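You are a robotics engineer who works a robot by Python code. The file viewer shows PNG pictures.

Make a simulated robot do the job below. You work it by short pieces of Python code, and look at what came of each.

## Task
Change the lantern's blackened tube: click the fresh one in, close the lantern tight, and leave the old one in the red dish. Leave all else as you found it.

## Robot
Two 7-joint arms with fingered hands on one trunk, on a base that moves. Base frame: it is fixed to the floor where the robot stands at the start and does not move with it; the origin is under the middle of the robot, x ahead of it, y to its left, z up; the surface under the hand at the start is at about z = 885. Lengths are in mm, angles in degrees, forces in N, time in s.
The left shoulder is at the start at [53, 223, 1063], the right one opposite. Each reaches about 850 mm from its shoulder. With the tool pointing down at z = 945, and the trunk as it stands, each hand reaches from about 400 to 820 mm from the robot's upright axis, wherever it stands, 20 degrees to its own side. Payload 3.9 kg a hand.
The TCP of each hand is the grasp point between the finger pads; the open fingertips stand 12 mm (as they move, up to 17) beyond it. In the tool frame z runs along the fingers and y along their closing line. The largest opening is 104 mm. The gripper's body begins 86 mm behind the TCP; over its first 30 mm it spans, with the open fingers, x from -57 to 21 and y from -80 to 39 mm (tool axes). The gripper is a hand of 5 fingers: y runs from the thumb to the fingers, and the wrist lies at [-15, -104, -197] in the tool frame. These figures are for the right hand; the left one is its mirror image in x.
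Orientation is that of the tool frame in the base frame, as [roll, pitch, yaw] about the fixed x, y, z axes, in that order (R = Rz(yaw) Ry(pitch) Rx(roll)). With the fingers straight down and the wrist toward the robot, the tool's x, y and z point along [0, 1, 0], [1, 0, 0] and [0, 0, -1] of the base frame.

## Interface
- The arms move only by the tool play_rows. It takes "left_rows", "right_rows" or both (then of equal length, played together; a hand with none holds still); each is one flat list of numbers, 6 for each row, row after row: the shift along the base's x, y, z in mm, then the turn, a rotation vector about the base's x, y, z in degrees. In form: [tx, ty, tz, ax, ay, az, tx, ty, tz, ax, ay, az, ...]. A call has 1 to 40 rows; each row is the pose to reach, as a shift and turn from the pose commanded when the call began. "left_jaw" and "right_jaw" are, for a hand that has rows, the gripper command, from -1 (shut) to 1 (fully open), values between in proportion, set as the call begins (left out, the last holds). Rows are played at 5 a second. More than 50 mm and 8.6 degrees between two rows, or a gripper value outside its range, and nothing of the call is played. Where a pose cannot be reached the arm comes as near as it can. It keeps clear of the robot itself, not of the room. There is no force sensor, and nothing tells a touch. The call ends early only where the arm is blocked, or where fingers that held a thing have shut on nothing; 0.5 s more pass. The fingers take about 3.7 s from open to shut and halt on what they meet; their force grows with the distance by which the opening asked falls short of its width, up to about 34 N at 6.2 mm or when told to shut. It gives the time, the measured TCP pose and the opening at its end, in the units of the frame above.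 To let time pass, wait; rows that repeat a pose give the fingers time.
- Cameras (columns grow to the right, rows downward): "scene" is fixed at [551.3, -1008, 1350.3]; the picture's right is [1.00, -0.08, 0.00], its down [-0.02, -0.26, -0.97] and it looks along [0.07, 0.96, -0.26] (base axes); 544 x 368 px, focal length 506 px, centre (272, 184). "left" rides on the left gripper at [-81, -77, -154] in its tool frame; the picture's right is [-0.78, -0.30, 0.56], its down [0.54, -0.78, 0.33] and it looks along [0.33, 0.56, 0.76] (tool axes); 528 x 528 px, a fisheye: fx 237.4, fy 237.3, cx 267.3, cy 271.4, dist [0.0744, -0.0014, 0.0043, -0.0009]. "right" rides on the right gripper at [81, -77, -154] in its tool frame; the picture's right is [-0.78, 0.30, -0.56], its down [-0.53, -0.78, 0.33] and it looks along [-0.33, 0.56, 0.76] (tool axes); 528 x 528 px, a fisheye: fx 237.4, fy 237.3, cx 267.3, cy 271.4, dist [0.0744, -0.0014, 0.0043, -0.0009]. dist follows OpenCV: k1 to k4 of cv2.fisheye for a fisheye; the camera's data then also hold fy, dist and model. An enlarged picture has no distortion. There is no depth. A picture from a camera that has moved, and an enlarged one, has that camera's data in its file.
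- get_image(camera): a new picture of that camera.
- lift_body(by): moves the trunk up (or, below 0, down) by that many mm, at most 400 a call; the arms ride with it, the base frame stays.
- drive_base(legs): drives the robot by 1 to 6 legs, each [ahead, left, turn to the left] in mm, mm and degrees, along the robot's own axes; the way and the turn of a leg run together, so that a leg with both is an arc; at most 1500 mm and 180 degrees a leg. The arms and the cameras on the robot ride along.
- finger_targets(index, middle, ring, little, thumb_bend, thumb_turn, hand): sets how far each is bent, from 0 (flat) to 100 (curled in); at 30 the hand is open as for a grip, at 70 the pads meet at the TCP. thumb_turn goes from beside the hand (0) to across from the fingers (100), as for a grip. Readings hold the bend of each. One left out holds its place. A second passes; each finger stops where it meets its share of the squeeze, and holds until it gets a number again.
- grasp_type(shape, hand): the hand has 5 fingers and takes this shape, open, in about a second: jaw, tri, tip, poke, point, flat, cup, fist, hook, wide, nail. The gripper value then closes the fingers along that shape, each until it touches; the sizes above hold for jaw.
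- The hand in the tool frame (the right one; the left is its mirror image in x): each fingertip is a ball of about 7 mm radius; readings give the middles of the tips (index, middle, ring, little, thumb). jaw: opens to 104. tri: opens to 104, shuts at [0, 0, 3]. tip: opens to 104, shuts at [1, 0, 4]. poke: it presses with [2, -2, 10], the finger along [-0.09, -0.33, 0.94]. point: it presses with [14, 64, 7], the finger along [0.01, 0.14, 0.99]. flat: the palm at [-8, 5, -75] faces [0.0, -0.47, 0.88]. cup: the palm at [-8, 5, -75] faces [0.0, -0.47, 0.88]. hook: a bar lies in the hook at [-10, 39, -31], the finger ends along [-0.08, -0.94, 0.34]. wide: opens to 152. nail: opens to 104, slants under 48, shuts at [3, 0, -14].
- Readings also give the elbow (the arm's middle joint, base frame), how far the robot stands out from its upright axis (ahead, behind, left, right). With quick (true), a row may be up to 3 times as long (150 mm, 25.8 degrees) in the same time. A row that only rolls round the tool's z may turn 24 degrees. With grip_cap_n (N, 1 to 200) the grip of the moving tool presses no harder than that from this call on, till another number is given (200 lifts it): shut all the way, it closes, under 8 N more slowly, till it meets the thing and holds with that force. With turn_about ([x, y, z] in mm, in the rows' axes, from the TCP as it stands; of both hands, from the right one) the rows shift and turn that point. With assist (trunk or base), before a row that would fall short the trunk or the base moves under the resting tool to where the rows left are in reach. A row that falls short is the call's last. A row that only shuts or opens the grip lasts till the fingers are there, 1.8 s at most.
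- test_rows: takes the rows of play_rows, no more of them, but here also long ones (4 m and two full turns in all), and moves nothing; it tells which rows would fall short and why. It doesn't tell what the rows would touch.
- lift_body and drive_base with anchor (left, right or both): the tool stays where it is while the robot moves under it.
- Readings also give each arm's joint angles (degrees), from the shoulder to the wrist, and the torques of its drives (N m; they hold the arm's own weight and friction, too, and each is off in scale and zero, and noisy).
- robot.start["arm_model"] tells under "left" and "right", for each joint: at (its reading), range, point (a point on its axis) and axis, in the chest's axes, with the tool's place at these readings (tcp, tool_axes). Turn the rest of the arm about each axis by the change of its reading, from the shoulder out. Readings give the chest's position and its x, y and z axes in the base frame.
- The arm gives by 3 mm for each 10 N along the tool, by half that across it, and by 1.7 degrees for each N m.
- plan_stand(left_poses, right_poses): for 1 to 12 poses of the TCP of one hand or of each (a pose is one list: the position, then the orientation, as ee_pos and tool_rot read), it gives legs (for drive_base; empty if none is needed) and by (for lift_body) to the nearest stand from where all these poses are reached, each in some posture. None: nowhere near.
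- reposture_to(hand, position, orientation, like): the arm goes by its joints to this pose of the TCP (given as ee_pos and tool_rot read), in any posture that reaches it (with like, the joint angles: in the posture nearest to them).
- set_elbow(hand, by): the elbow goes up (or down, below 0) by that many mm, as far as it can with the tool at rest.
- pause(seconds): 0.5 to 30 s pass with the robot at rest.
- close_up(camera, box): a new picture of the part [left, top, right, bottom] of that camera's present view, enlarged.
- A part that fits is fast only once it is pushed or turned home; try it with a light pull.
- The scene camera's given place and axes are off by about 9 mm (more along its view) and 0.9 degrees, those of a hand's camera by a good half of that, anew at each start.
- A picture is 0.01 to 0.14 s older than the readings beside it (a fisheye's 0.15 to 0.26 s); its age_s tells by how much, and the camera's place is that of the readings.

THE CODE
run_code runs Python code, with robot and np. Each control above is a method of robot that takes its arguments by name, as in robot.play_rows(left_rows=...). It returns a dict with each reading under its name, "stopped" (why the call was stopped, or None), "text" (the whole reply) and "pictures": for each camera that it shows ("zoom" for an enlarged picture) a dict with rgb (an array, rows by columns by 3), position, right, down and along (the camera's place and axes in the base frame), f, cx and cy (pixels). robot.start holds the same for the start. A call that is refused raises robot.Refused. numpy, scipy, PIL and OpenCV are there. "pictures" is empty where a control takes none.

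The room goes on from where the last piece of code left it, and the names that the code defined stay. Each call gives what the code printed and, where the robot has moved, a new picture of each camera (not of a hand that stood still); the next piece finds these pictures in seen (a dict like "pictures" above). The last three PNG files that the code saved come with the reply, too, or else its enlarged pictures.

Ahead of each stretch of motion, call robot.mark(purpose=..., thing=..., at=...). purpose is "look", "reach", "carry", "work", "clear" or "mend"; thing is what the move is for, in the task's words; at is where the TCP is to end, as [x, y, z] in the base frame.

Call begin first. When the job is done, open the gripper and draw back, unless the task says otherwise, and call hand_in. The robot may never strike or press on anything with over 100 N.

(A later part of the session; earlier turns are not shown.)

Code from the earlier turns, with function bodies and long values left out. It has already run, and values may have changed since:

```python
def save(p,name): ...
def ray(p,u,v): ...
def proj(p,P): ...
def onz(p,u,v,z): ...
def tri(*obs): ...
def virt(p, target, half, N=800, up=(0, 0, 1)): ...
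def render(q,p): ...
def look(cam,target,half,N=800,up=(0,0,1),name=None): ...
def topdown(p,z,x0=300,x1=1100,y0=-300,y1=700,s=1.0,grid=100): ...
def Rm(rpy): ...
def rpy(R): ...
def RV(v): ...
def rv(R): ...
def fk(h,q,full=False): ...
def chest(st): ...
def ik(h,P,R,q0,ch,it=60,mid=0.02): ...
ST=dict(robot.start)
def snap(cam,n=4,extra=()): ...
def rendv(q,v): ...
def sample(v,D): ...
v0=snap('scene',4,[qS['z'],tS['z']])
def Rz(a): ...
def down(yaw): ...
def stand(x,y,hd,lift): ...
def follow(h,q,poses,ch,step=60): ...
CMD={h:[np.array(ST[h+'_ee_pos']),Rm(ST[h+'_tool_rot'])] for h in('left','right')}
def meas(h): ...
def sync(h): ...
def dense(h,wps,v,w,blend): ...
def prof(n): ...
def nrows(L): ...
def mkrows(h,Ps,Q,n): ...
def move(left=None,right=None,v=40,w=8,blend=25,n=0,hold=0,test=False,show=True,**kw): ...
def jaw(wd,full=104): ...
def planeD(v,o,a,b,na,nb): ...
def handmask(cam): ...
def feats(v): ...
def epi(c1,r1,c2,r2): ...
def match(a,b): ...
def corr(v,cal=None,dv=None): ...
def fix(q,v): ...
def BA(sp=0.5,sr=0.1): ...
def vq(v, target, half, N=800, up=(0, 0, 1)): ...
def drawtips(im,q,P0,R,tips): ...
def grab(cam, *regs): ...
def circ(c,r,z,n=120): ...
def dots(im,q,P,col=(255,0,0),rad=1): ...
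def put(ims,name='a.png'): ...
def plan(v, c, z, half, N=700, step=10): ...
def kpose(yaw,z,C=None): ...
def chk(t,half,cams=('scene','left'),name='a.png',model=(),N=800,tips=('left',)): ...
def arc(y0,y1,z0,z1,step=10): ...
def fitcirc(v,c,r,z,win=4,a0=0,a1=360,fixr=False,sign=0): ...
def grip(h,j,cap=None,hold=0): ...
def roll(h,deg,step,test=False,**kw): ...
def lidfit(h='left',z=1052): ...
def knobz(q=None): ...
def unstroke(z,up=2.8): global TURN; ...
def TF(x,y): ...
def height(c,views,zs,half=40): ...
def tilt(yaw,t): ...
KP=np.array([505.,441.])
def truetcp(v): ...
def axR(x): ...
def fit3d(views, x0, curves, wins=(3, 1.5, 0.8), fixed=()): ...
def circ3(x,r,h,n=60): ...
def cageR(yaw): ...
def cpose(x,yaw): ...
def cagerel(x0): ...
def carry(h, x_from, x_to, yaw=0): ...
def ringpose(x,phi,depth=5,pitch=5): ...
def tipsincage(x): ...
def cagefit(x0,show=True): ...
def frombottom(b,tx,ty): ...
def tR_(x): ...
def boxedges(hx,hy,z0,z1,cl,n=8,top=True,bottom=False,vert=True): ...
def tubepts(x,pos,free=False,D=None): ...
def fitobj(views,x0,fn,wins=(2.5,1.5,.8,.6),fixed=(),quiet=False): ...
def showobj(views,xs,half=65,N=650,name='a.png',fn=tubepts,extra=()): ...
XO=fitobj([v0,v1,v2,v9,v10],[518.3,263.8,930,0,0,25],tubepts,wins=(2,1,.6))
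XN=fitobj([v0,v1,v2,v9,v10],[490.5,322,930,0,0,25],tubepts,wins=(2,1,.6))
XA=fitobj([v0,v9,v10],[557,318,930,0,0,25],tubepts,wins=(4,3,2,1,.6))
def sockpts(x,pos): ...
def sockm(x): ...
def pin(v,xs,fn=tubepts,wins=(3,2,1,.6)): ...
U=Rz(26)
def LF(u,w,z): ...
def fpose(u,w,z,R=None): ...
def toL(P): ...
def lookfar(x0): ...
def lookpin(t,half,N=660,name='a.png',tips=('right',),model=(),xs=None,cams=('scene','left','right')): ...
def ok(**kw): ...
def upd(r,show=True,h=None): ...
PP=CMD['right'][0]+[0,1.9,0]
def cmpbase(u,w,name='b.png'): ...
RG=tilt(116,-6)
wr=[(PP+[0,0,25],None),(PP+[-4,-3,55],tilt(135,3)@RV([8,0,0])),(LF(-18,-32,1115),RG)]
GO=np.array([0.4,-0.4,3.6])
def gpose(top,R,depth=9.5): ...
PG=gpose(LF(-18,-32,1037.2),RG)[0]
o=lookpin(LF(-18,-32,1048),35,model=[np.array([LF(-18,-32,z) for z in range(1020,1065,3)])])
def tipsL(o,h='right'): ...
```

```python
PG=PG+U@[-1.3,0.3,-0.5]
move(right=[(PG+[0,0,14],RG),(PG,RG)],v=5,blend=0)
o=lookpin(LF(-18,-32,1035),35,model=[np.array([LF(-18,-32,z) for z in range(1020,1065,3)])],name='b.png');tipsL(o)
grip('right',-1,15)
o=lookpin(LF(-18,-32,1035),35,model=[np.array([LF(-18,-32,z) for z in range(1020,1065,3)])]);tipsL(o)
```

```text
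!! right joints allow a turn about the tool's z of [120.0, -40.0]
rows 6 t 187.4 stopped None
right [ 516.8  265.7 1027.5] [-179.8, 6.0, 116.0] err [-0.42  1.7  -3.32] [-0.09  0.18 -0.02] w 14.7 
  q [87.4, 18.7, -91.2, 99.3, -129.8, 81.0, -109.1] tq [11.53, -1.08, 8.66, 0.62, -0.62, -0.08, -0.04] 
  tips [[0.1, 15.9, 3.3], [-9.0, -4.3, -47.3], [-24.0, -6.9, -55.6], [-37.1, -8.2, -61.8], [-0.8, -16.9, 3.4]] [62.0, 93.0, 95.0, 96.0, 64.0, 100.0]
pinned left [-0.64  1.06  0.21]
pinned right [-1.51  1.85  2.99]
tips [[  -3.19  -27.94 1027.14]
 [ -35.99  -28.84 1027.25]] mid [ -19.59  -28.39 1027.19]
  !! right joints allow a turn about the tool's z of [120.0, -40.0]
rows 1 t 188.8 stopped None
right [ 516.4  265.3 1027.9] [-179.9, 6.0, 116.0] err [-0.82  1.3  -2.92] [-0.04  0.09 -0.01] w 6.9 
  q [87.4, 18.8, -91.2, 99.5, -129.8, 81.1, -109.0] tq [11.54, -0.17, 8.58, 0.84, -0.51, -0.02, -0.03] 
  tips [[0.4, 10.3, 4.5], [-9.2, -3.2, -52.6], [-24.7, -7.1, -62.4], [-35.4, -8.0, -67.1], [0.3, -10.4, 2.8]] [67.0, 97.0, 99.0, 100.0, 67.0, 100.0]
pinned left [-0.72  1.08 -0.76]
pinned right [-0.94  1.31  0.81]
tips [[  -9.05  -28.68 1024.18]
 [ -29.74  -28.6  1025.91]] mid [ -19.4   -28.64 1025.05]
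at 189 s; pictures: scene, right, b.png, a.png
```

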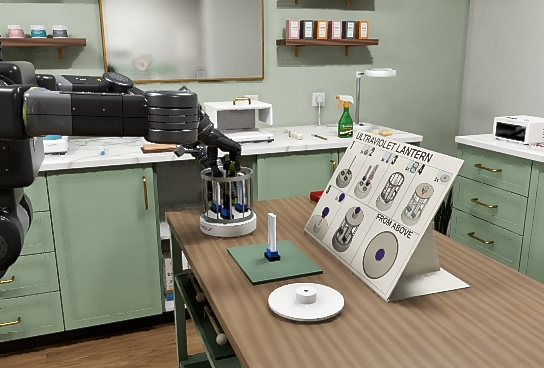

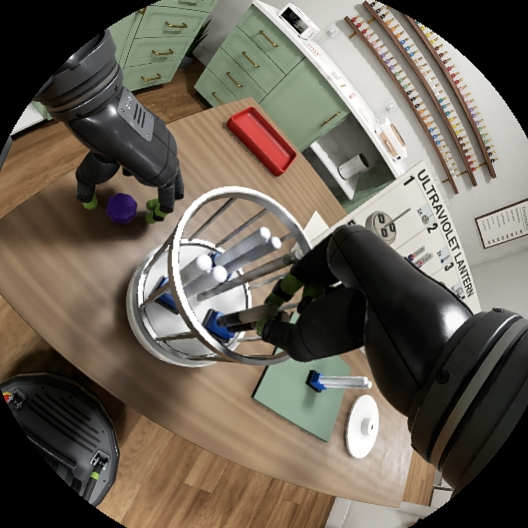

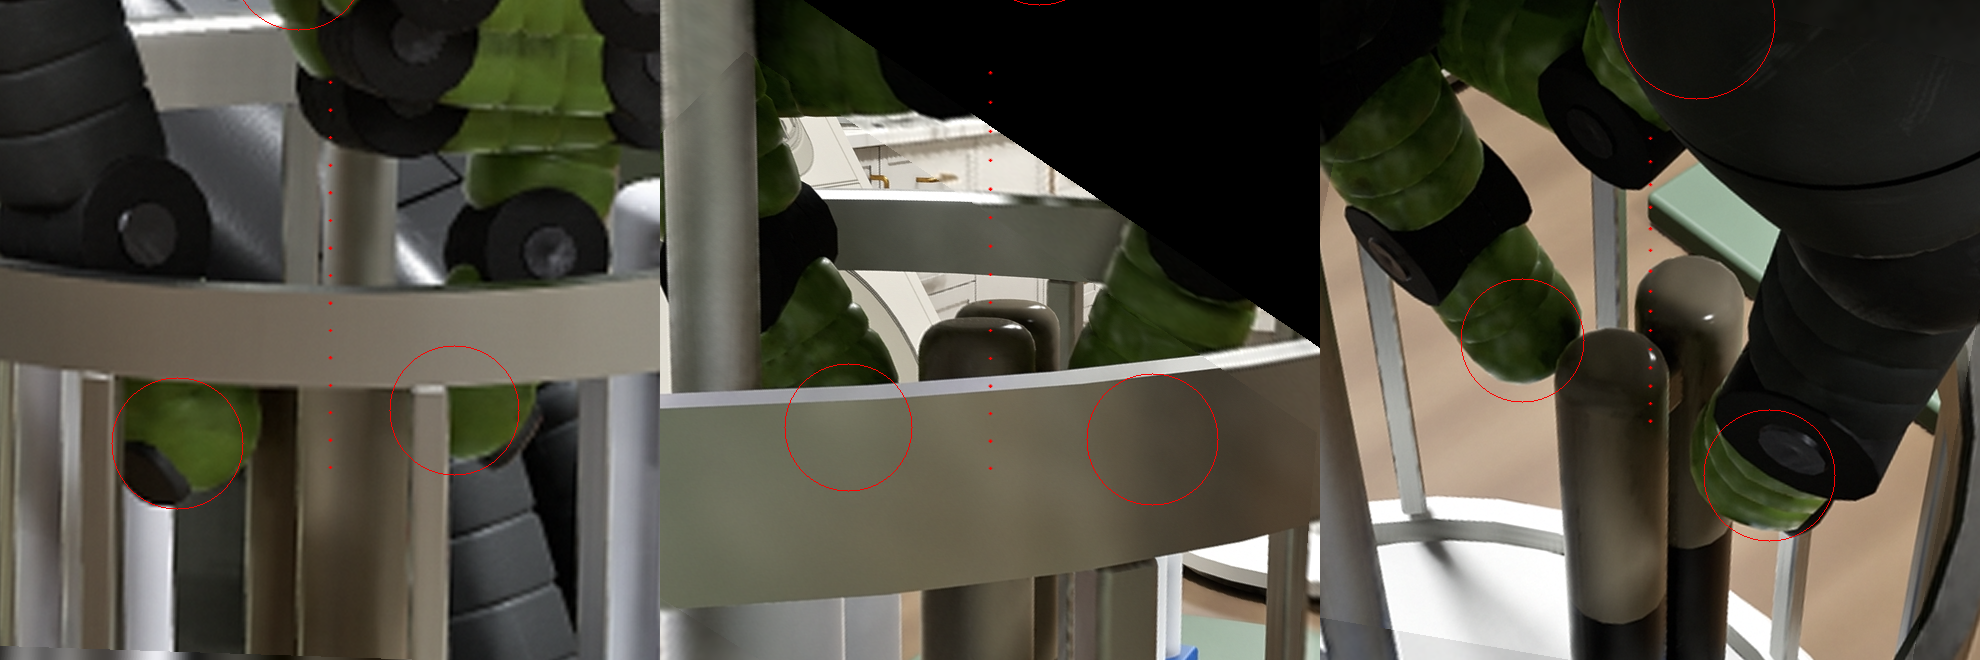

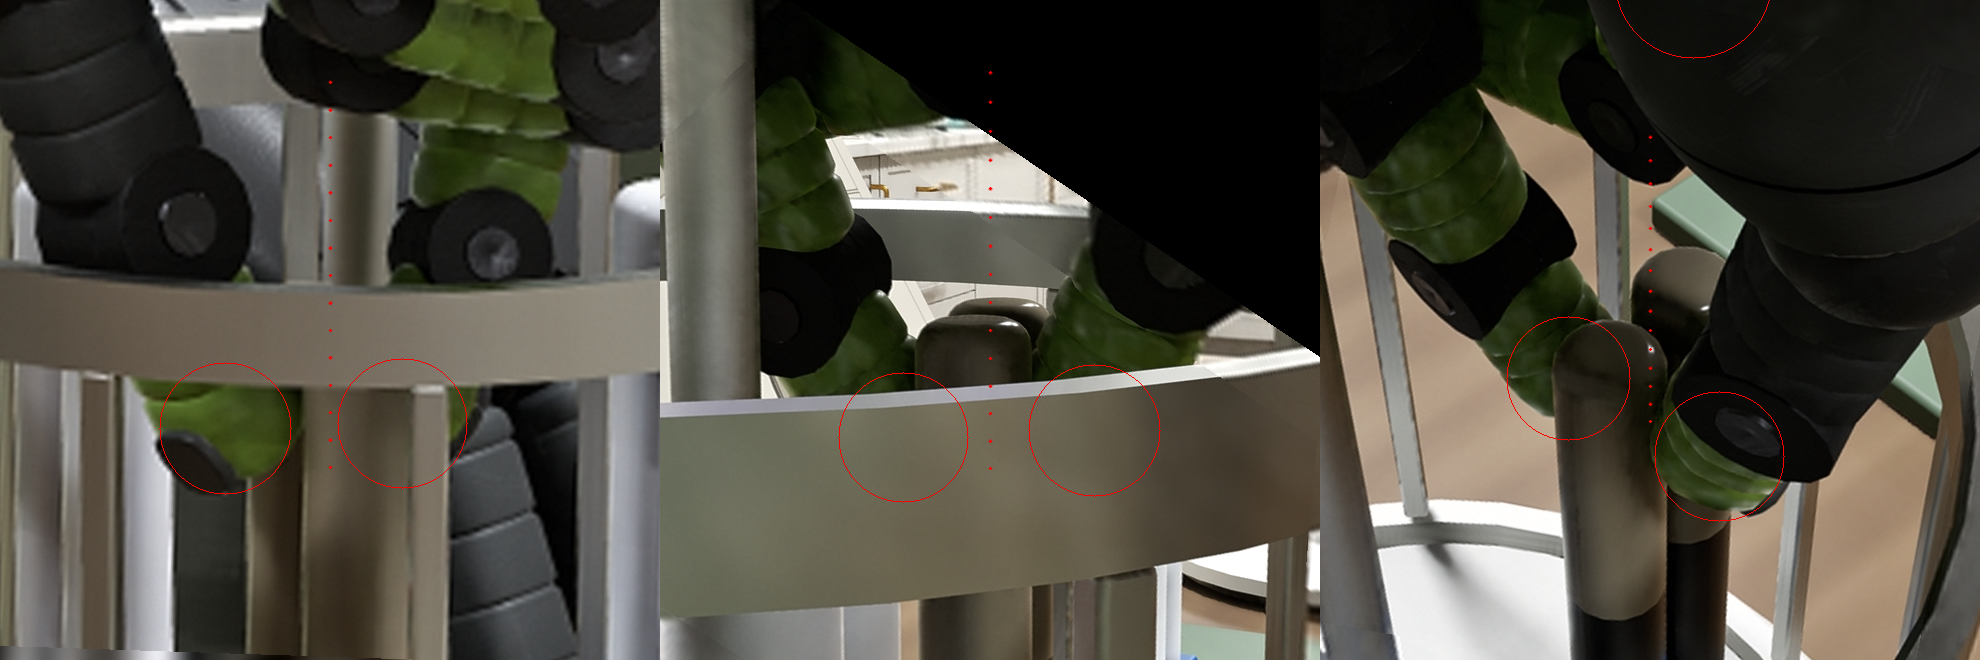

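```python
robot.mark(purpose='work',thing='blackened tube',at=[517,264,1048])
move(right=[(PG+[0,0,18],RG)],v=4)
def looktube(x0,cams=('scene','left','right'),pins=None,free=True,half=70,name='a.png',wins=(4,3,2,1,.6),extra=()):
    x0=np.array(x0,float);c=x0[:3]+tR_(x0)@[0,0,53];V=[]
    for cm in cams:
        v=grab(cm,(c,half))
        if cm!='scene' and pins:
            v=grab(cm,(c,half),(LF(10,15,985),75));pin(v,pins,wins=(3,2,1,.6))
        V.append(v)
    fn=lambda x,p:tubepts(x,p,free)
    x=fitobj(V,x0,fn,wins=wins);print('foot',toL(x[:3]),'top',toL(x[:3]+tR_(x)@[0,0,106]))
    showobj(V,[x],fn=fn,half=half,name=name,extra=extra);return x,V
x,V=looktube(XO+[0,0,18,0,0,0],pins=[XN,XA])
```

```text
!! right joints allow a turn about the tool's z of [120.0, -40.0]
rows 6 t 190.3 stopped None
right [ 518.1  265.3 1047.6] [-179.9, 6.0, 116.0] err [ 0.88  1.3  -1.22] [-0.04  0.09 -0.01] w 6.9 
  q [89.2, 18.9, -89.9, 99.6, -127.6, 82.3, -110.1] tq [11.94, 0.21, 8.88, 0.39, -0.5, -0.11, -0.07] 
  tips [[0.4, 10.3, 4.5], [-7.6, -2.0, -58.7], [-25.2, -3.6, -65.5], [-37.6, -6.3, -71.5], [0.3, -10.4, 2.8]] [67.0, 100.0, 100.0, 100.0, 67.0, 100.0]
pinned left [-0.5   1.08  0.25]
pinned right [ 0.73  2.21 -0.49]
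fit [516.17 263.62 951.04  -0.54   1.48  25.88] top [ 518.92  264.62 1057.  ] inl 143 of 216
foot [-20.01 -31.61 951.04] top [ -17.1   -31.91 1057.  ]
at 190 s; pictures: scene, right, a.png
```

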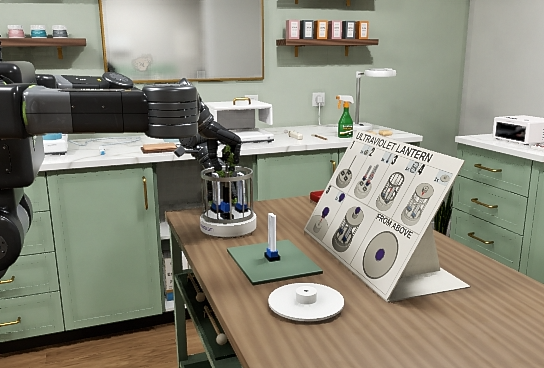

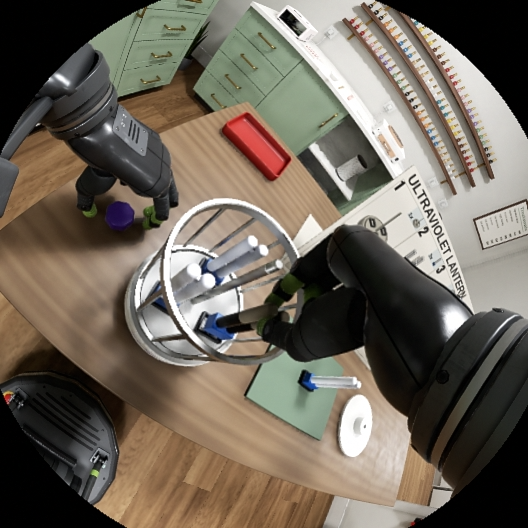

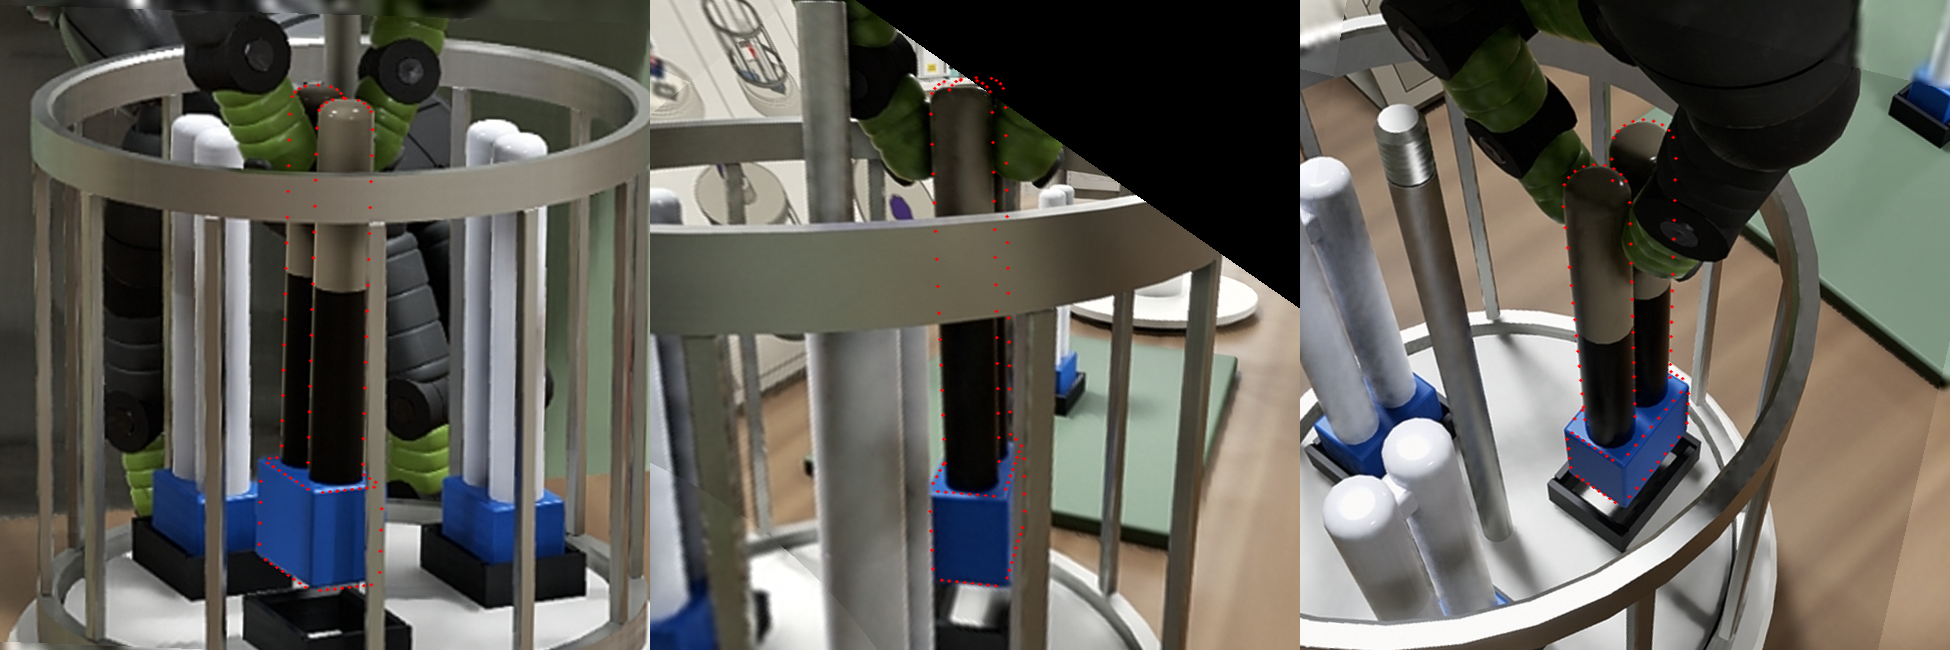

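```python
def tl(h,wps):
    P0,R0=CMD[h];rows=[]
    for P,R in wps:rows+=[float(a) for a in np.r_[np.array(P)-P0,rv(R@R0.T)]]
    print(robot.test_rows(**{h+'_rows':rows})['text'])
tl('left',[([505,441,1050],down(60)),([842,503,960],down(105)),([842,503,907],down(105))])
tl('right',[([518,264,1170],RG),([842,503,1100],down(125)),([842,503,985],down(125))])
for p in (0,-10,-25):
    R=down(105)@RV([-p,0,0]);print(p,R[:,2])
for p in (0,-10,-25):
    R=down(105)@RV([p,0,0]);print(p,R[:,2],robot.plan_stand(left_poses=[[842,503,907]+[float(a) for a in rpy(R)]])['text'])
print(robot.plan_stand(right_poses=[[842,503,985,180,0,115]])['text'])
print(robot.plan_stand(left_poses=[[842,503,907,180,0,105],[521,301,1095,180,0,0],[521,301,1095,180,0,170],[505,441,910,180,0,60]],right_poses=[[518,264,1030,180,6,116],[621,69,995,180,6,106],[670,-135,910,180,0,100]])['text'])
```

```text
left hand would fall short: row 2, 3 (row 2: the arm is stretched; short by 145.0 mm and 18.0 degrees; no clear posture reaches the last pose from here; it does with the base 200.0 mm ahead and 0.0 to the left; with assist the robot looks for a place from which the rows are in reach)
left fingertips at the last pose, as now bent (base frame): [[880.0, 501.0, 902.0], [875.0, 519.0, 902.0], [830.0, 523.0, 962.0], [826.0, 533.0, 968.0], [807.0, 491.0, 903.0]]
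right hand would fall short: row 2, 3 (row 2: the arm is stretched; short by 214.0 mm and 6.0 degrees; no clear posture reaches the last pose from here; it does with the base 300.0 mm ahead and 0.0 to the left; with assist the robot looks for a place from which the rows are in reach)
right fingertips at the last pose, as now bent (base frame): [[850.0, 510.0, 980.0], [845.0, 495.0, 1043.0], [853.0, 480.0, 1050.0], [859.0, 469.0, 1055.0], [833.0, 497.0, 981.0]]
0 [ 0.  0. -1.]
-10 [-0.17 -0.04 -0.98]
-25 [-0.41 -0.11 -0.91]
0 [ 0.  0. -1.] legs: [[75.0, 0.0, 0.0], [0.0, 0.0, -60.0]]
by: -100.0
-10 [ 0.17  0.04 -0.98] legs: [[75.0, 0.0, 0.0], [0.0, 0.0, -30.0]]
by: -200.0
-25 [ 0.41  0.11 -0.91] legs: [[75.0, 0.0, 0.0], [0.0, 0.0, -15.0]]
by: -200.0
legs: [[300.0, 525.0, 0.0]]
by: 0.0
legs: [[75.0, 75.0, 0.0], [0.0, 0.0, -30.0]]
by: -200.0
at 190 s; pictures: scene
```

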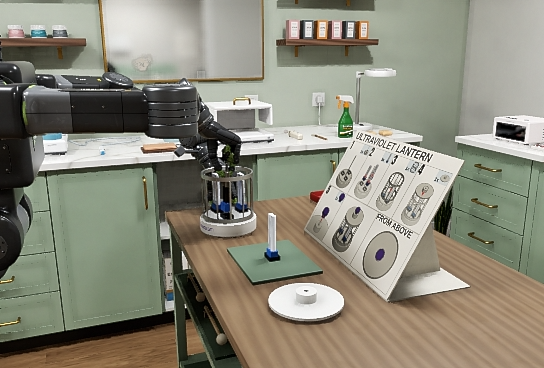

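```python
uu,ww=U[:,0],U[:,1]
RS=np.c_[[0,0,-1],uu,-ww];print(np.linalg.det(RS))
H=np.array([472.,395,1180])
LG=H+[0,0,-48]
wl=[kpose(60,985,KP),(LG+ww*75+[0,0,-30],RV(rv(RS@down(60).T)*.8)@down(60)),(LG+ww*50,RS)]
wr1=[(PG+[0,0,168],RG)]
ok(left=wl,right=wr1)
tl('left',wl+[(LG,RS)]);tl('right',wr1+[(H,RG)])
q=follow('left',ST['left_joint angles'],wl+[(LG,RS)],chest(ST));follow('right',ST['right_joint angles'],wr1+[(H,RG)],chest(ST))
```

```text
1.0000000000000002
17 rows: every row is in reach
left fingertips at the last pose, as now bent (base frame): [[485.0, 450.0, 1140.0], [485.0, 450.0, 1122.0], [420.0, 485.0, 1106.0], [416.0, 490.0, 1095.0], [419.0, 419.0, 1131.0]]
right fingertips at the last pose, as now bent (base frame): [[526.0, 269.0, 1194.0], [517.0, 262.0, 1258.0], [522.0, 246.0, 1266.0], [525.0, 235.0, 1273.0], [508.0, 259.0, 1195.0]]
every row is in reach
left fingertips at the last pose, as now bent (base frame): [[507.0, 405.0, 1140.0], [507.0, 405.0, 1122.0], [442.0, 440.0, 1106.0], [438.0, 445.0, 1095.0], [441.0, 374.0, 1131.0]]
every row is in reach
right fingertips at the last pose, as now bent (base frame): [[481.0, 400.0, 1175.0], [471.0, 393.0, 1239.0], [477.0, 377.0, 1248.0], [480.0, 366.0, 1254.0], [463.0, 390.0, 1176.0]]
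left [505. 441. 985.] [180.   0.  60.] err 0.0 0.0 [ 86.  48. -97.  92.  87. -43.  -0.] elbow [ 154.  638. 1235.]
left [ 439.  462. 1102.] [156.  71.  84.] err 0.0 0.0 [ 17.  61. -19. 106. 121. -31.  16.] elbow [ -19.  646. 1101.]
code75:10: UserWarning: Gimbal lock detected. Setting third angle to zero since it is not possible to uniquely determine all angles.
  q=follow('left',ST['left_joint angles'],wl+[(LG,RS)],chest(ST));follow('right',ST['right_joint angles'],wr1+[(H,RG)],chest(ST))
left [ 450.  440. 1132.] [64. 90.  0.] err 0.0 0.0 [ 12.  57. -18. 113. 111. -16.  39.] elbow [ -25.  631. 1076.]
left [ 472.  395. 1132.] [64. 90.  0.] err 0.0 0.0 [ 18.  49. -23. 115.  80. -17.  65.] elbow [   9.  612. 1050.]
right [ 517.  264. 1199.] [180.   6. 116.] err 0.0 0.0 [ 109.   18.  -88.   94. -107.   85. -117.] elbow [ 413.  -77. 1357.]
right [ 472.  395. 1180.] [180.   6. 116.] err 0.0 0.0 [ 114.   -6.  -97.   75. -102.   79. -110.] elbow [ 375.   51. 1381.]
at 190 s; pictures: scene
```

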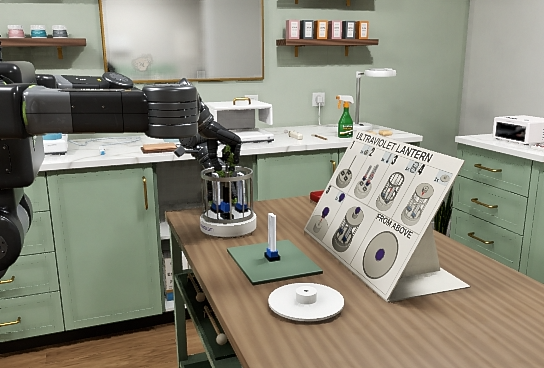

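```python
import warnings;warnings.filterwarnings('ignore')
vk=grab('left',(np.r_[KP,905],40))
robot.mark(purpose='carry',thing='blackened tube',at=[472,395,1180])
move(left=wl,right=wr1,left_jaw=jaw(45))
move(right=[(H+[15,-45,14],RG),(H,RG)],v=25)
x0=np.r_[H+[-1,-.5,-98],-.5,1.5,26]
vl=grab('left',(x0[:3]+[0,0,53],70));vs=grab('scene',(x0[:3]+[0,0,53],70));vr=grab('right',(x0[:3]+[0,0,53],70))
fr=lambda x,p:tubepts(x,p,True)
xl=fitobj([vl],x0,fr,wins=(5,3,2,1,.6));xa=fitobj([vs,vl,vr],x0,fr,wins=(5,3,2,1,.6))
showobj([vs,vl,vr],[xl],fn=fr,half=75)
P,R=meas('left');print('tube middle in left tool',R.T@(xl[:3]+tR_(xl)@[0,0,50]-P),R.T@(xa[:3]+tR_(xa)@[0,0,50]-P))
```

```text
!! left joints allow a turn about the tool's z of [190.0, -10.0]
  !! right joints allow a turn about the tool's z of [100.0, -40.0]
rows 17 t 194.8 stopped None
left [ 451.1  437.7 1130.8] [112.5, 89.7, 48.6] err [ 1.02 -2.24 -1.2 ] [ 0.22 -0.2   0.1 ] w 44.1 
  q [24.0, 66.3, -36.4, 113.8, 161.2, -5.6, -5.5] tq [9.82, 8.81, 6.12, 3.22, 0.01, 0.01, -0.07] 
  tips [[-7.8, 29.6, 4.4], [8.7, 30.1, 4.7], [24.6, -6.6, -54.2], [35.8, -7.8, -62.1], [-0.3, -31.5, 3.3]] [53.0, 52.0, 95.0, 96.0, 53.0, 100.0]
right [ 517.6  264.6 1197. ] [-179.8, 6.0, 116.0] err [ 0.38  0.6  -1.82] [-0.09  0.18 -0.02] w 6.9 
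  q [103.0, 17.2, -80.3, 93.6, -112.6, 91.4, -118.9] tq [11.42, 0.9, 8.23, -0.86, -0.57, -0.15, -0.03] 
  tips [[0.4, 10.3, 4.5], [-7.6, -2.0, -58.7], [-25.2, -3.6, -65.5], [-37.6, -6.3, -71.5], [0.7, -10.8, 3.5]] [67.0, 100.0, 100.0, 100.0, 67.0, 100.0]
  !! right joints allow a turn about the tool's z of [40.0, -50.0]
rows 8 t 196.7 stopped None
right [ 470.5  395.4 1179.3] [-179.8, 6.0, 116.0] err [-1.5  0.4 -0.7] [-0.09  0.18 -0.02] w 6.9 
  q [107.6, -5.3, -88.4, 75.1, -109.6, 86.2, -112.2] tq [11.09, 3.41, 7.68, -1.34, -0.66, -0.15, 0.02] 
  tips [[0.4, 10.3, 4.5], [-7.6, -2.0, -58.7], [-25.2, -3.6, -65.5], [-37.6, -6.3, -71.5], [0.7, -10.8, 3.5]] [67.0, 100.0, 100.0, 100.0, 67.0, 100.0]
fit [ 471.13  390.07 1083.9    -5.24   -3.57   27.63] top [ 464.55  399.75 1189.25] inl 53 of 82
fit [ 468.71  393.77 1084.14   -0.19    1.68   26.42] top [ 471.81  394.12 1190.1 ] inl 162 of 197
tube middle in left tool [-3.21 -3.55 46.65] [-3.73 -1.93 48.22]
at 197 s; pictures: scene, right, left, a.png
```

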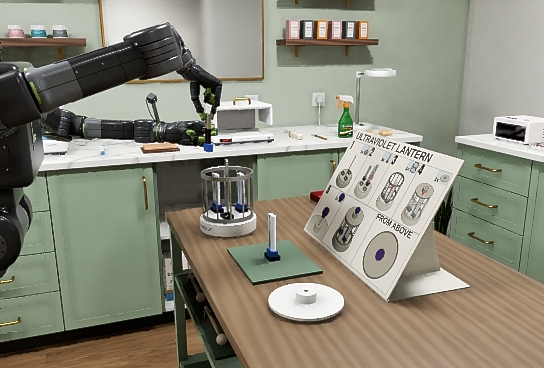

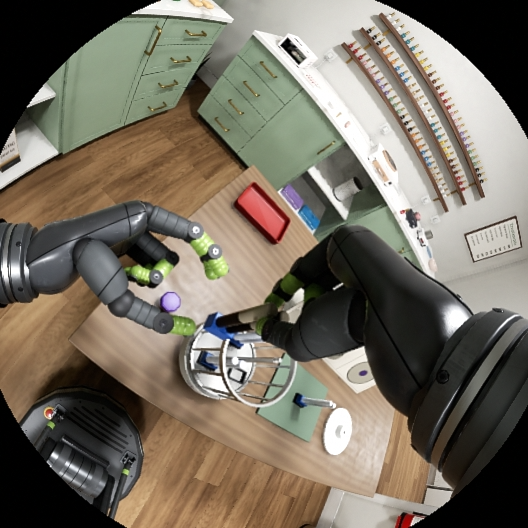

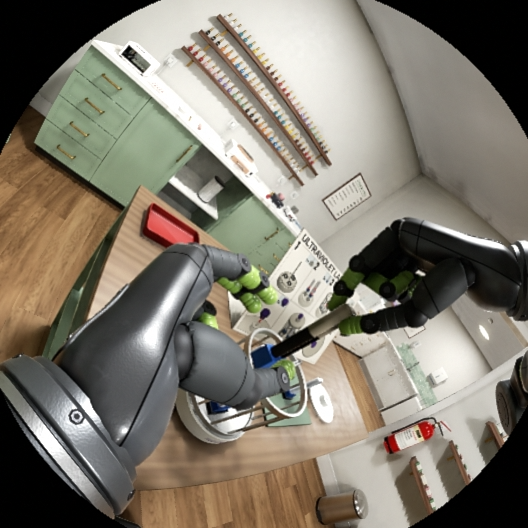

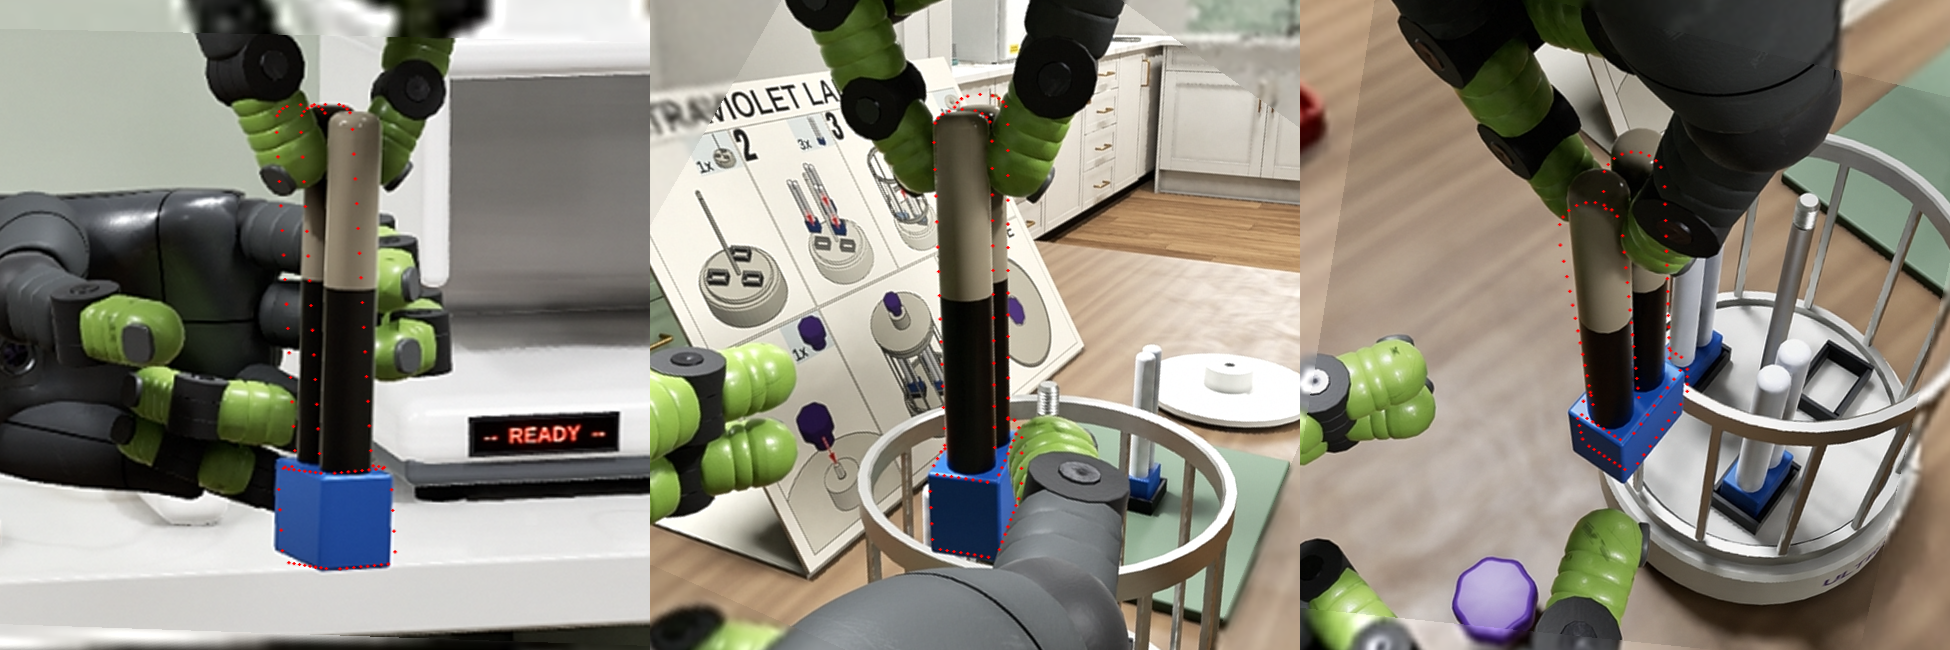

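```python
Pl=CMD['left'][0]+RS@[-1,-1.2,45.2];RS2=RV(1.6*ww)@RS
move(left=[(Pl,RS2)],v=12,left_jaw=jaw(26))
vl=grab('left',(xa[:3]+[0,0,53],70));vr=grab('right',(xa[:3]+[0,0,53],70))
xl=fitobj([vl],xa,fr,wins=(3,2,1,.6),fixed=(3,4,5));P,R=meas('left');print('tube middle in left tool',R.T@(xl[:3]+tR_(xl)@[0,0,50]-P),R.T@(xa[:3]+tR_(xa)@[0,0,50]-P))
o=chk(xa[:3]+[0,0,55],45,cams=('scene','left','right'),tips=('left',),N=660)
```

```text
!! left joints allow a turn about the tool's z of [190.0, -10.0]
rows 5 t 198.2 stopped None
left [ 468.3  396.  1131.2] [-99.5, 88.6, -163.3] err [-0.52 -2.79 -1.8 ] [ 0.3 -0.1  0.2] w 25.7 
  q [37.9, 63.7, -52.2, 115.7, 160.2, 3.2, -2.6] tq [11.35, 6.38, 6.28, 2.58, -0.13, 0.06, -0.14] 
  tips [[-8.8, 20.3, 4.8], [8.6, 19.9, 3.2], [24.6, -6.6, -54.2], [35.8, -7.8, -62.1], [-0.4, -20.4, 3.8]] [60.0, 60.0, 95.0, 96.0, 60.0, 100.0]
fit [ 469.43  393.66 1084.82   -0.19    1.68   26.42] top [ 472.53  394.01 1190.77] inl 45 of 54
tube middle in left tool [-3.64  1.28  3.08] [-2.95  0.69  2.67]
at 198 s; pictures: scene, left, a.png
```

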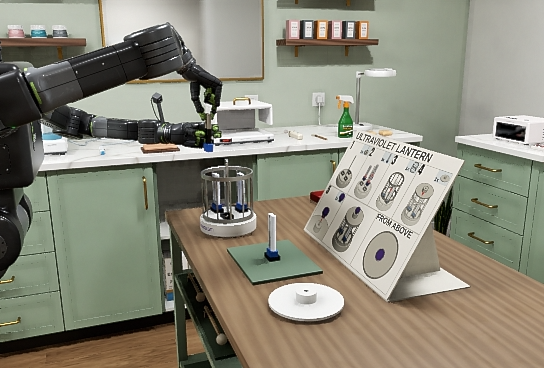

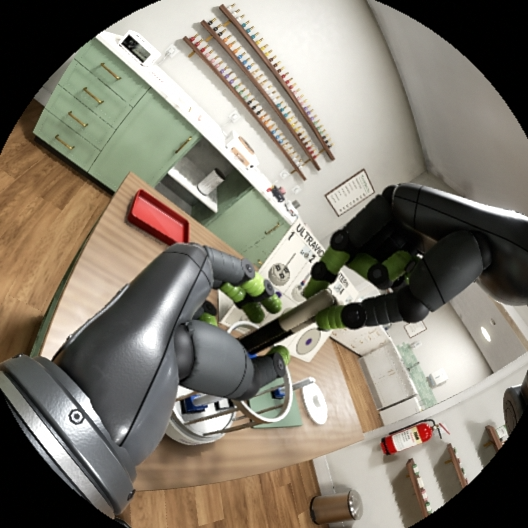

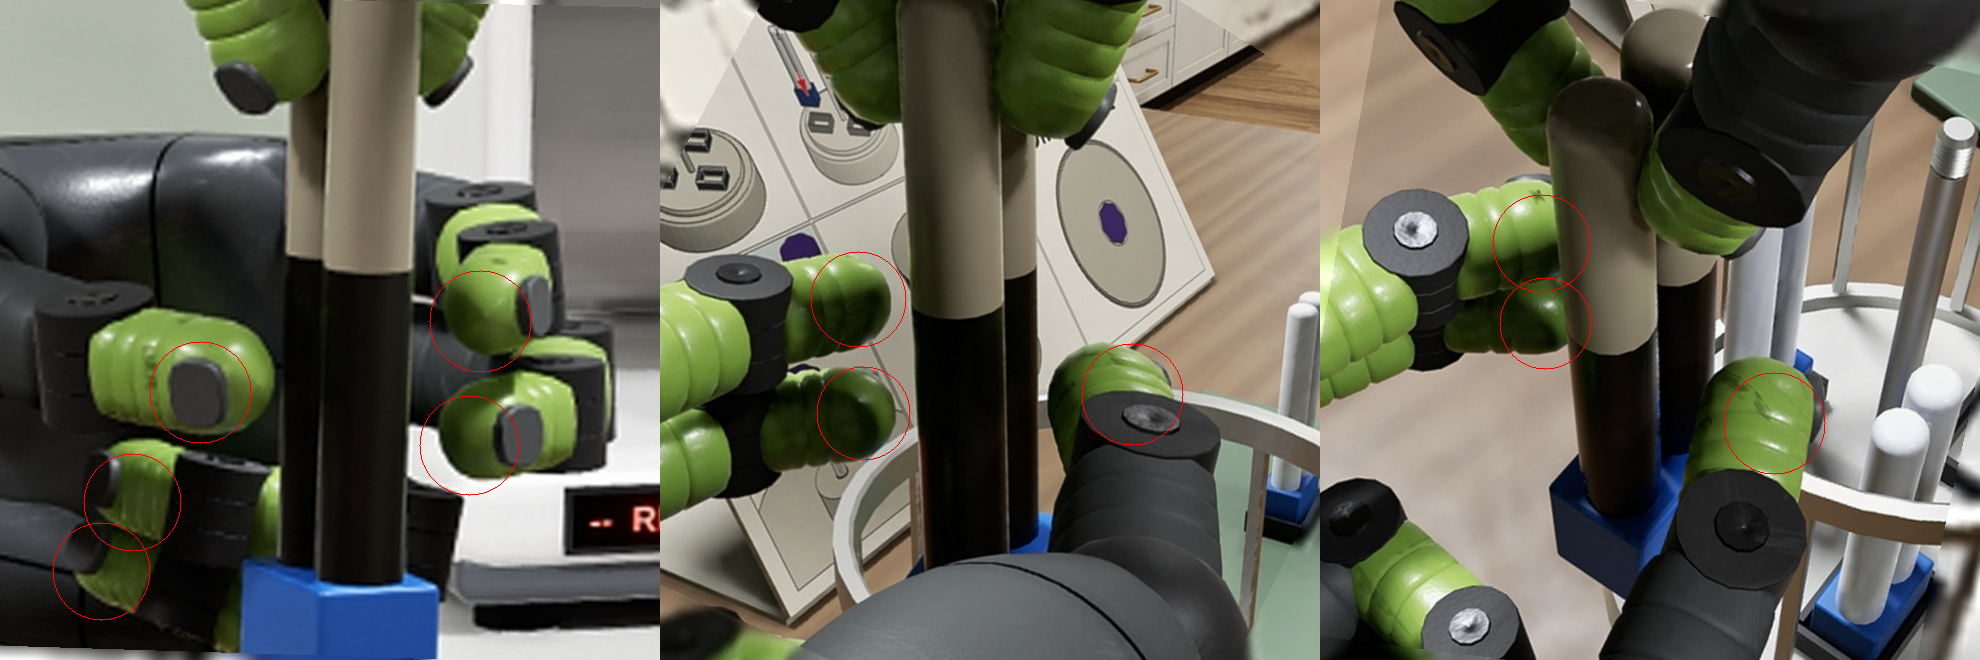

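```python
grip('left',-1,12,hold=1)
o=chk(xa[:3]+[0,0,55],45,cams=('scene','left','right'),tips=('left',),N=660)
print(ST['right_width'],ST['right_fingertips'])
```

```text
!! left joints allow a turn about the tool's z of [190.0, -10.0]
rows 1 t 200.2 stopped None
left [ 468.5  396.3 1131.2] [-99.5, 88.6, -163.2] err [-0.32 -2.49 -1.8 ] [ 0.3  -0.09  0.3 ] w 7.1 
  q [37.9, 63.7, -52.2, 115.7, 160.2, 3.2, -2.6] tq [9.96, 6.71, 6.15, 3.09, -0.14, -0.14, -0.17] 
  tips [[-8.2, 9.9, 4.9], [8.1, 9.4, 4.6], [24.6, -7.3, -62.9], [36.5, -7.8, -68.3], [0.2, -13.2, 2.1]] [67.0, 68.0, 100.0, 100.0, 66.0, 100.0]
6.9 [[0.4, 10.3, 4.5], [-7.6, -2.0, -58.7], [-25.2, -3.6, -65.5], [-37.6, -6.3, -71.5], [0.7, -10.8, 3.5]]
at 200 s; pictures: scene, left, a.png
```

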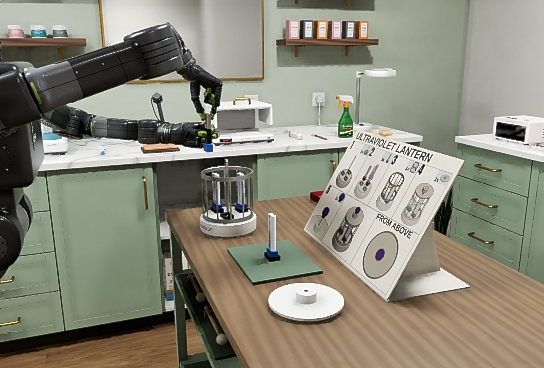

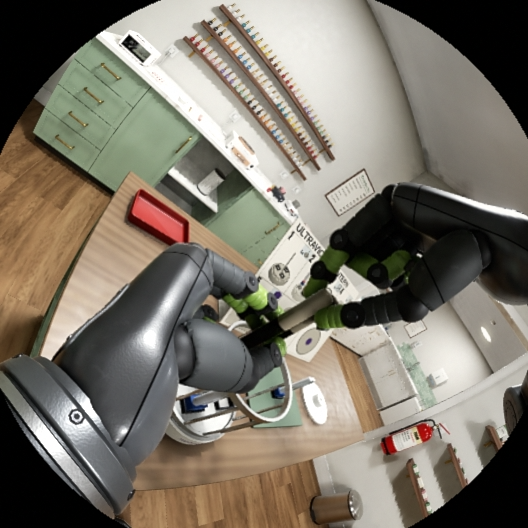

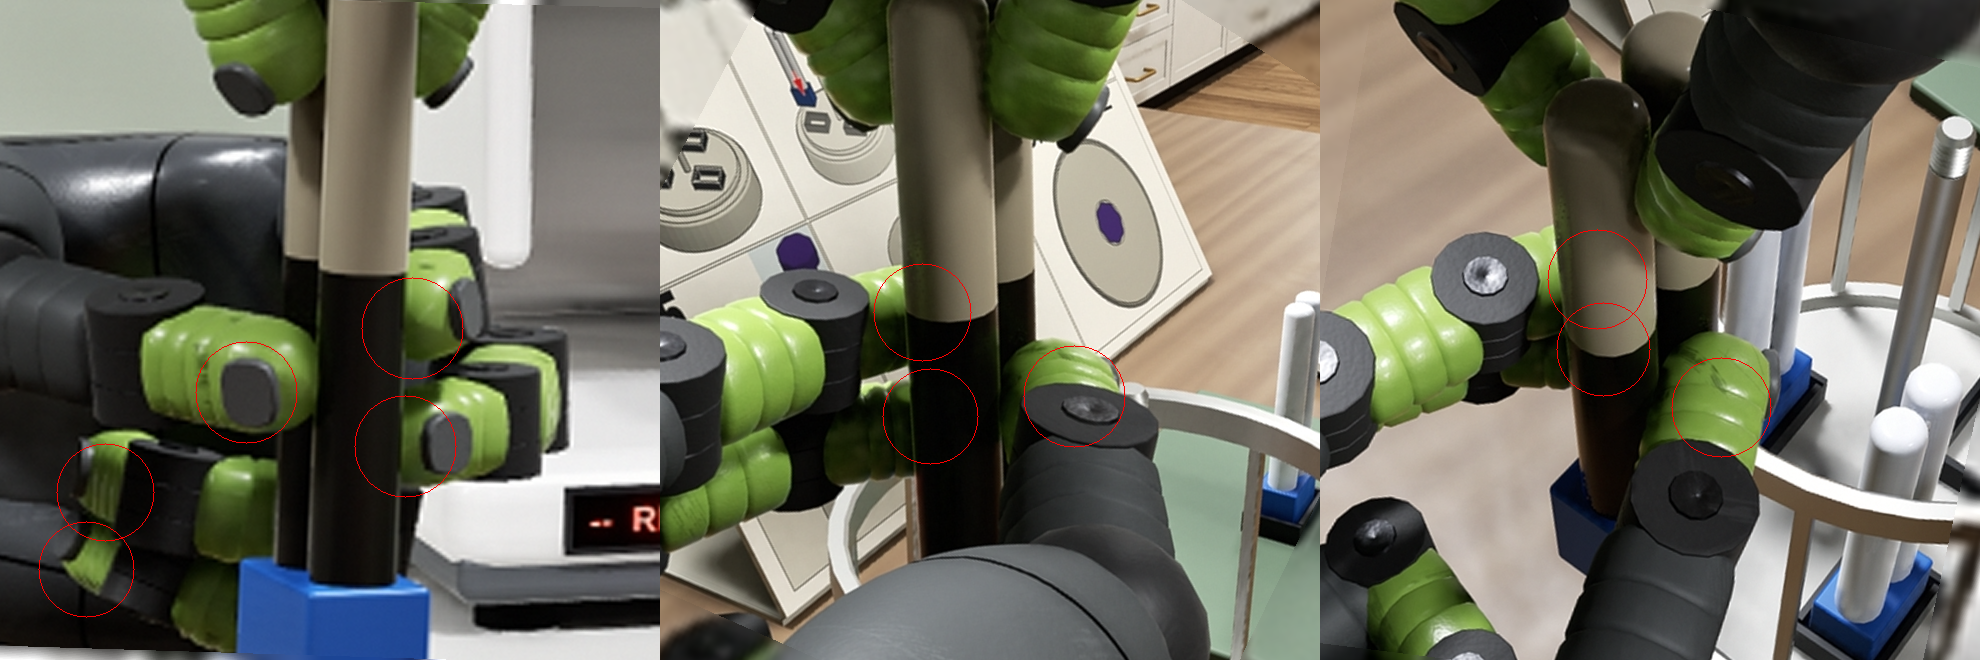

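```python
grip('right',jaw(28),hold=1)
xh,V=looktube(xa+[-2,-1,0,-.5,1,0],cams=('scene','left','right'))
P,R=meas('left');print('tube middle in left tool',R.T@(xh[:3]+tR_(xh)@[0,0,50]-P),'\n',R.T@tR_(xh),ST['left_fingertips'])
def stand2(x,y,hd,low):
    if low:c,C=np.array([15.7,0,1067.]),chest(robot.start)[1]
    else:c,C=np.array([-28,0,1251.]),np.eye(3)
    return (Rz(hd)@c+[x,y,0],Rz(hd)@C)
RF=tilt(106.1,-6)
ch=stand2(82,143,0,True)
qr=follow('right',ST['right_joint angles'],[([621,69,1060],RF)],chest(ST));qr=follow('right',qr,[([621,69,1060],RF)],ch)
ql=follow('left',ST['left_joint angles'],[([620,470,1040],down(100))],chest(ST));ql=follow('left',ql,[([620,470,1040],down(100)),([845,503,960],down(110)@RV([-6,0,0])),([845,503,907],down(110)@RV([-6,0,0])),([505,441,960],down(60))],ch)
print('low stand');follow('right',qr,[([621,69,995],RF),([621,69,1160],RF),([518,264,1165],RG),([518,264,1030],RG),([670,-135,910],down(100)),([520,300,1120],down(130))],ch)
ch=stand2(82,143,0,False);print('high stand')
follow('left',ql,[([505,441,960],down(60)),([505,441,910],down(60))]+[([521,301,1100],down(y)) for y in(90,135,182,135,90,45,0,-43)],ch)
follow('right',qr,[([621,69,995],RF),([621,69,1160],RF),([518,264,1165],RG),([518,264,1030],RG),([670,-135,910],down(100)),([520,300,1120],down(130))],ch)
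```

```text
!! right joints allow a turn about the tool's z of [40.0, -50.0]
rows 1 t 201.8 stopped None
right [ 470.6  395.2 1179.3] [-179.8, 6.0, 116.0] err [-1.4  0.2 -0.7] [-0.09  0.18 -0.02] w 27.2 
  q [107.6, -5.3, -88.4, 75.1, -109.7, 86.2, -112.2] tq [11.31, 2.81, 7.47, -1.25, -0.56, -0.08, -0.01] 
  tips [[0.3, 21.5, 3.3], [-8.5, -4.0, -48.3], [-25.2, -6.9, -55.5], [-36.3, -8.3, -62.1], [0.6, -21.8, 3.4]] [58.0, 94.0, 95.0, 96.0, 60.0, 100.0]
fit [ 470.38  394.08 1083.3    -0.73   -0.7    23.62] top [ 469.09  395.43 1189.28] inl 130 of 169
foot [  -3.97  105.72 1083.3 ] top [  -4.54  107.5  1189.28]
tube middle in left tool [-2.41  0.56  1.84] 
 [[-0.03  0.02 -1.  ]
 [ 1.    0.05 -0.03]
 [ 0.04 -1.   -0.02]] [[-9.0, 8.5, 4.0], [8.1, 9.4, 4.6], [25.1, -4.6, -65.0], [37.3, -5.6, -71.2], [0.2, -13.1, 3.5]]
right [ 621   69 1060] [180.   6. 106.] err 0.0 0.0 [  99.   45. -101.  100. -119.   68. -121.] elbow [ 390. -227. 1286.]
right [ 621   69 1060] [180.   6. 106.] err 0.0 0.0 [ 129.   29.  -94.   97.  -95.   79. -129.] elbow [ 393. -225. 1208.]
left [ 620  470 1040] [180.   0. 100.] err 0.0 0.0 [ 86.  31. -86.  70.  63. -61.  40.] elbow [ 231.  574. 1233.]
left [ 620  470 1040] [180.   0. 100.] err 0.0 0.0 [123.  62. -89. 102.  78. -85.  49.] elbow [ 292.  644. 1133.]
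left [845 503 960] [174.   0. 110.] err 0.0 0.0 [105.  30. -84.  42.  63. -63.  35.] elbow [ 427.  513. 1094.]
left [845 503 907] [174.   0. 110.] err 0.0 0.0 [ 98.  32. -81.  45.  59. -60.  38.] elbow [ 425.  520. 1064.]
left [505 441 960] [180.   0.  60.] err 0.0 0.0 [100.  83. -72. 124.  93. -70.  13.] elbow [ 195.  687. 1070.]
low stand
right [621  69 995] [180.   6. 106.] err 0.0 0.0 [ 123.   31.  -97.  103. -103.   75. -123.] elbow [ 402. -234. 1179.]
right [ 621   69 1160] [180.   6. 106.] err 0.0 0.0 [ 136.   25.  -90.   82.  -87.   86. -139.] elbow [ 379. -200. 1249.]
right [ 518  264 1165] [180.   6. 116.] err 0.0 0.0 [ 141.    1.  -84.   78.  -83.   86. -127.] elbow [ 377.  -66. 1284.]
right [ 518  264 1030] [180.   6. 116.] err 0.0 0.0 [ 131.    3.  -92.   96.  -95.   78. -111.] elbow [ 415.  -80. 1235.]
right [ 670 -135  910] [180.   0. 100.] err 0.0 0.0 [ 110.   57.  -98.   98. -104.   60. -145.] elbow [ 326. -347. 1098.]
right [ 520  300 1120] [180.   0. 130.] err 0.0 0.0 [ 131.    1.  -81.   81.  -85.   76. -134.] elbow [ 411.  -69. 1241.]
high stand
left [505 441 960] [180.   0.  60.] err 0.0 0.0 [ 66.  77. -81. 115.  71. -43.  13.] elbow [ 180.  678. 1217.]
left [505 441 910] [180.   0.  60.] err 0.0 0.0 [ 58.  74. -80. 112.  65. -37.  15.] elbow [ 186.  674. 1198.]
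left [ 521  301 1100] [180.   0.  90.] err 0.0 0.0 [ 86.  49. -76. 124.  58. -90.  72.] elbow [ 322.  598. 1241.]
left [ 521  301 1100] [180.   0. 135.] err 0.0 0.0 [ 116.   32. -111.  116.   77.  -96.  125.] elbow [ 355.  520. 1371.]
left [ 521  301 1100] [ 180.    0. -178.] err 0.0 0.0 [ 125.   14. -128.   96.  109.  -96.  156.] elbow [ 364.  429. 1425.]
left [ 521  301 1100] [180.   0. 135.] err 0.0 0.0 [ 122.   29. -119.  116.   80.  -90.  127.] elbow [ 347.  508. 1401.]
left [ 521  301 1100] [180.   0.  90.] err 0.0 0.0 [ 111.   49. -105.  124.   65.  -74.   80.] elbow [ 310.  598. 1329.]
left [ 521  301 1100] [180.   0.  45.] err 0.0 0.0 [ 99.  58. -93. 116.  87. -57.  16.] elbow [ 281.  631. 1282.]
left [ 521  301 1100] [180.   0.   0.] err 0.0 0.0 [ 84.  50. -74.  97. 113. -75. -45.] elbow [ 316.  604. 1235.]
left [ 521  301 1100] [180.   0. -43.] err 0.0 0.0 [ 94.  38. -89.  79. 130. -95. -89.] elbow [ 363.  549. 1273.]
right [621  69 995] [180.   6. 106.] err 0.0 0.0 [  93.   28. -104.   97. -126.   61. -116.] elbow [ 390. -220. 1261.]
right [ 621   69 1160] [180.   6. 106.] err 0.0 0.0 [ 106.   29.  -93.   94. -108.   75. -129.] elbow [ 379. -222. 1331.]
right [ 518  264 1165] [180.   6. 116.] err 0.0 0.0 [ 114.    3.  -96.   93. -103.   74. -113.] elbow [ 393.  -78. 1383.]
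right [ 518  264 1030] [180.   6. 116.] err 0.0 0.0 [  99.    1. -104.   97. -121.   70. -103.] elbow [ 417.  -71. 1299.]
right [ 670 -135  910] [180.   0. 100.] err 0.0 0.0 [  83.   47. -106.   81. -116.   37. -140.] elbow [ 326. -310. 1218.]
right [ 520  300 1120] [180.   0. 130.] err 0.0 0.0 [ 105.    3.  -95.   90. -104.   62. -125.] elbow [ 410.  -79. 1335.]
at 202 s; pictures: scene, right, a.png
```

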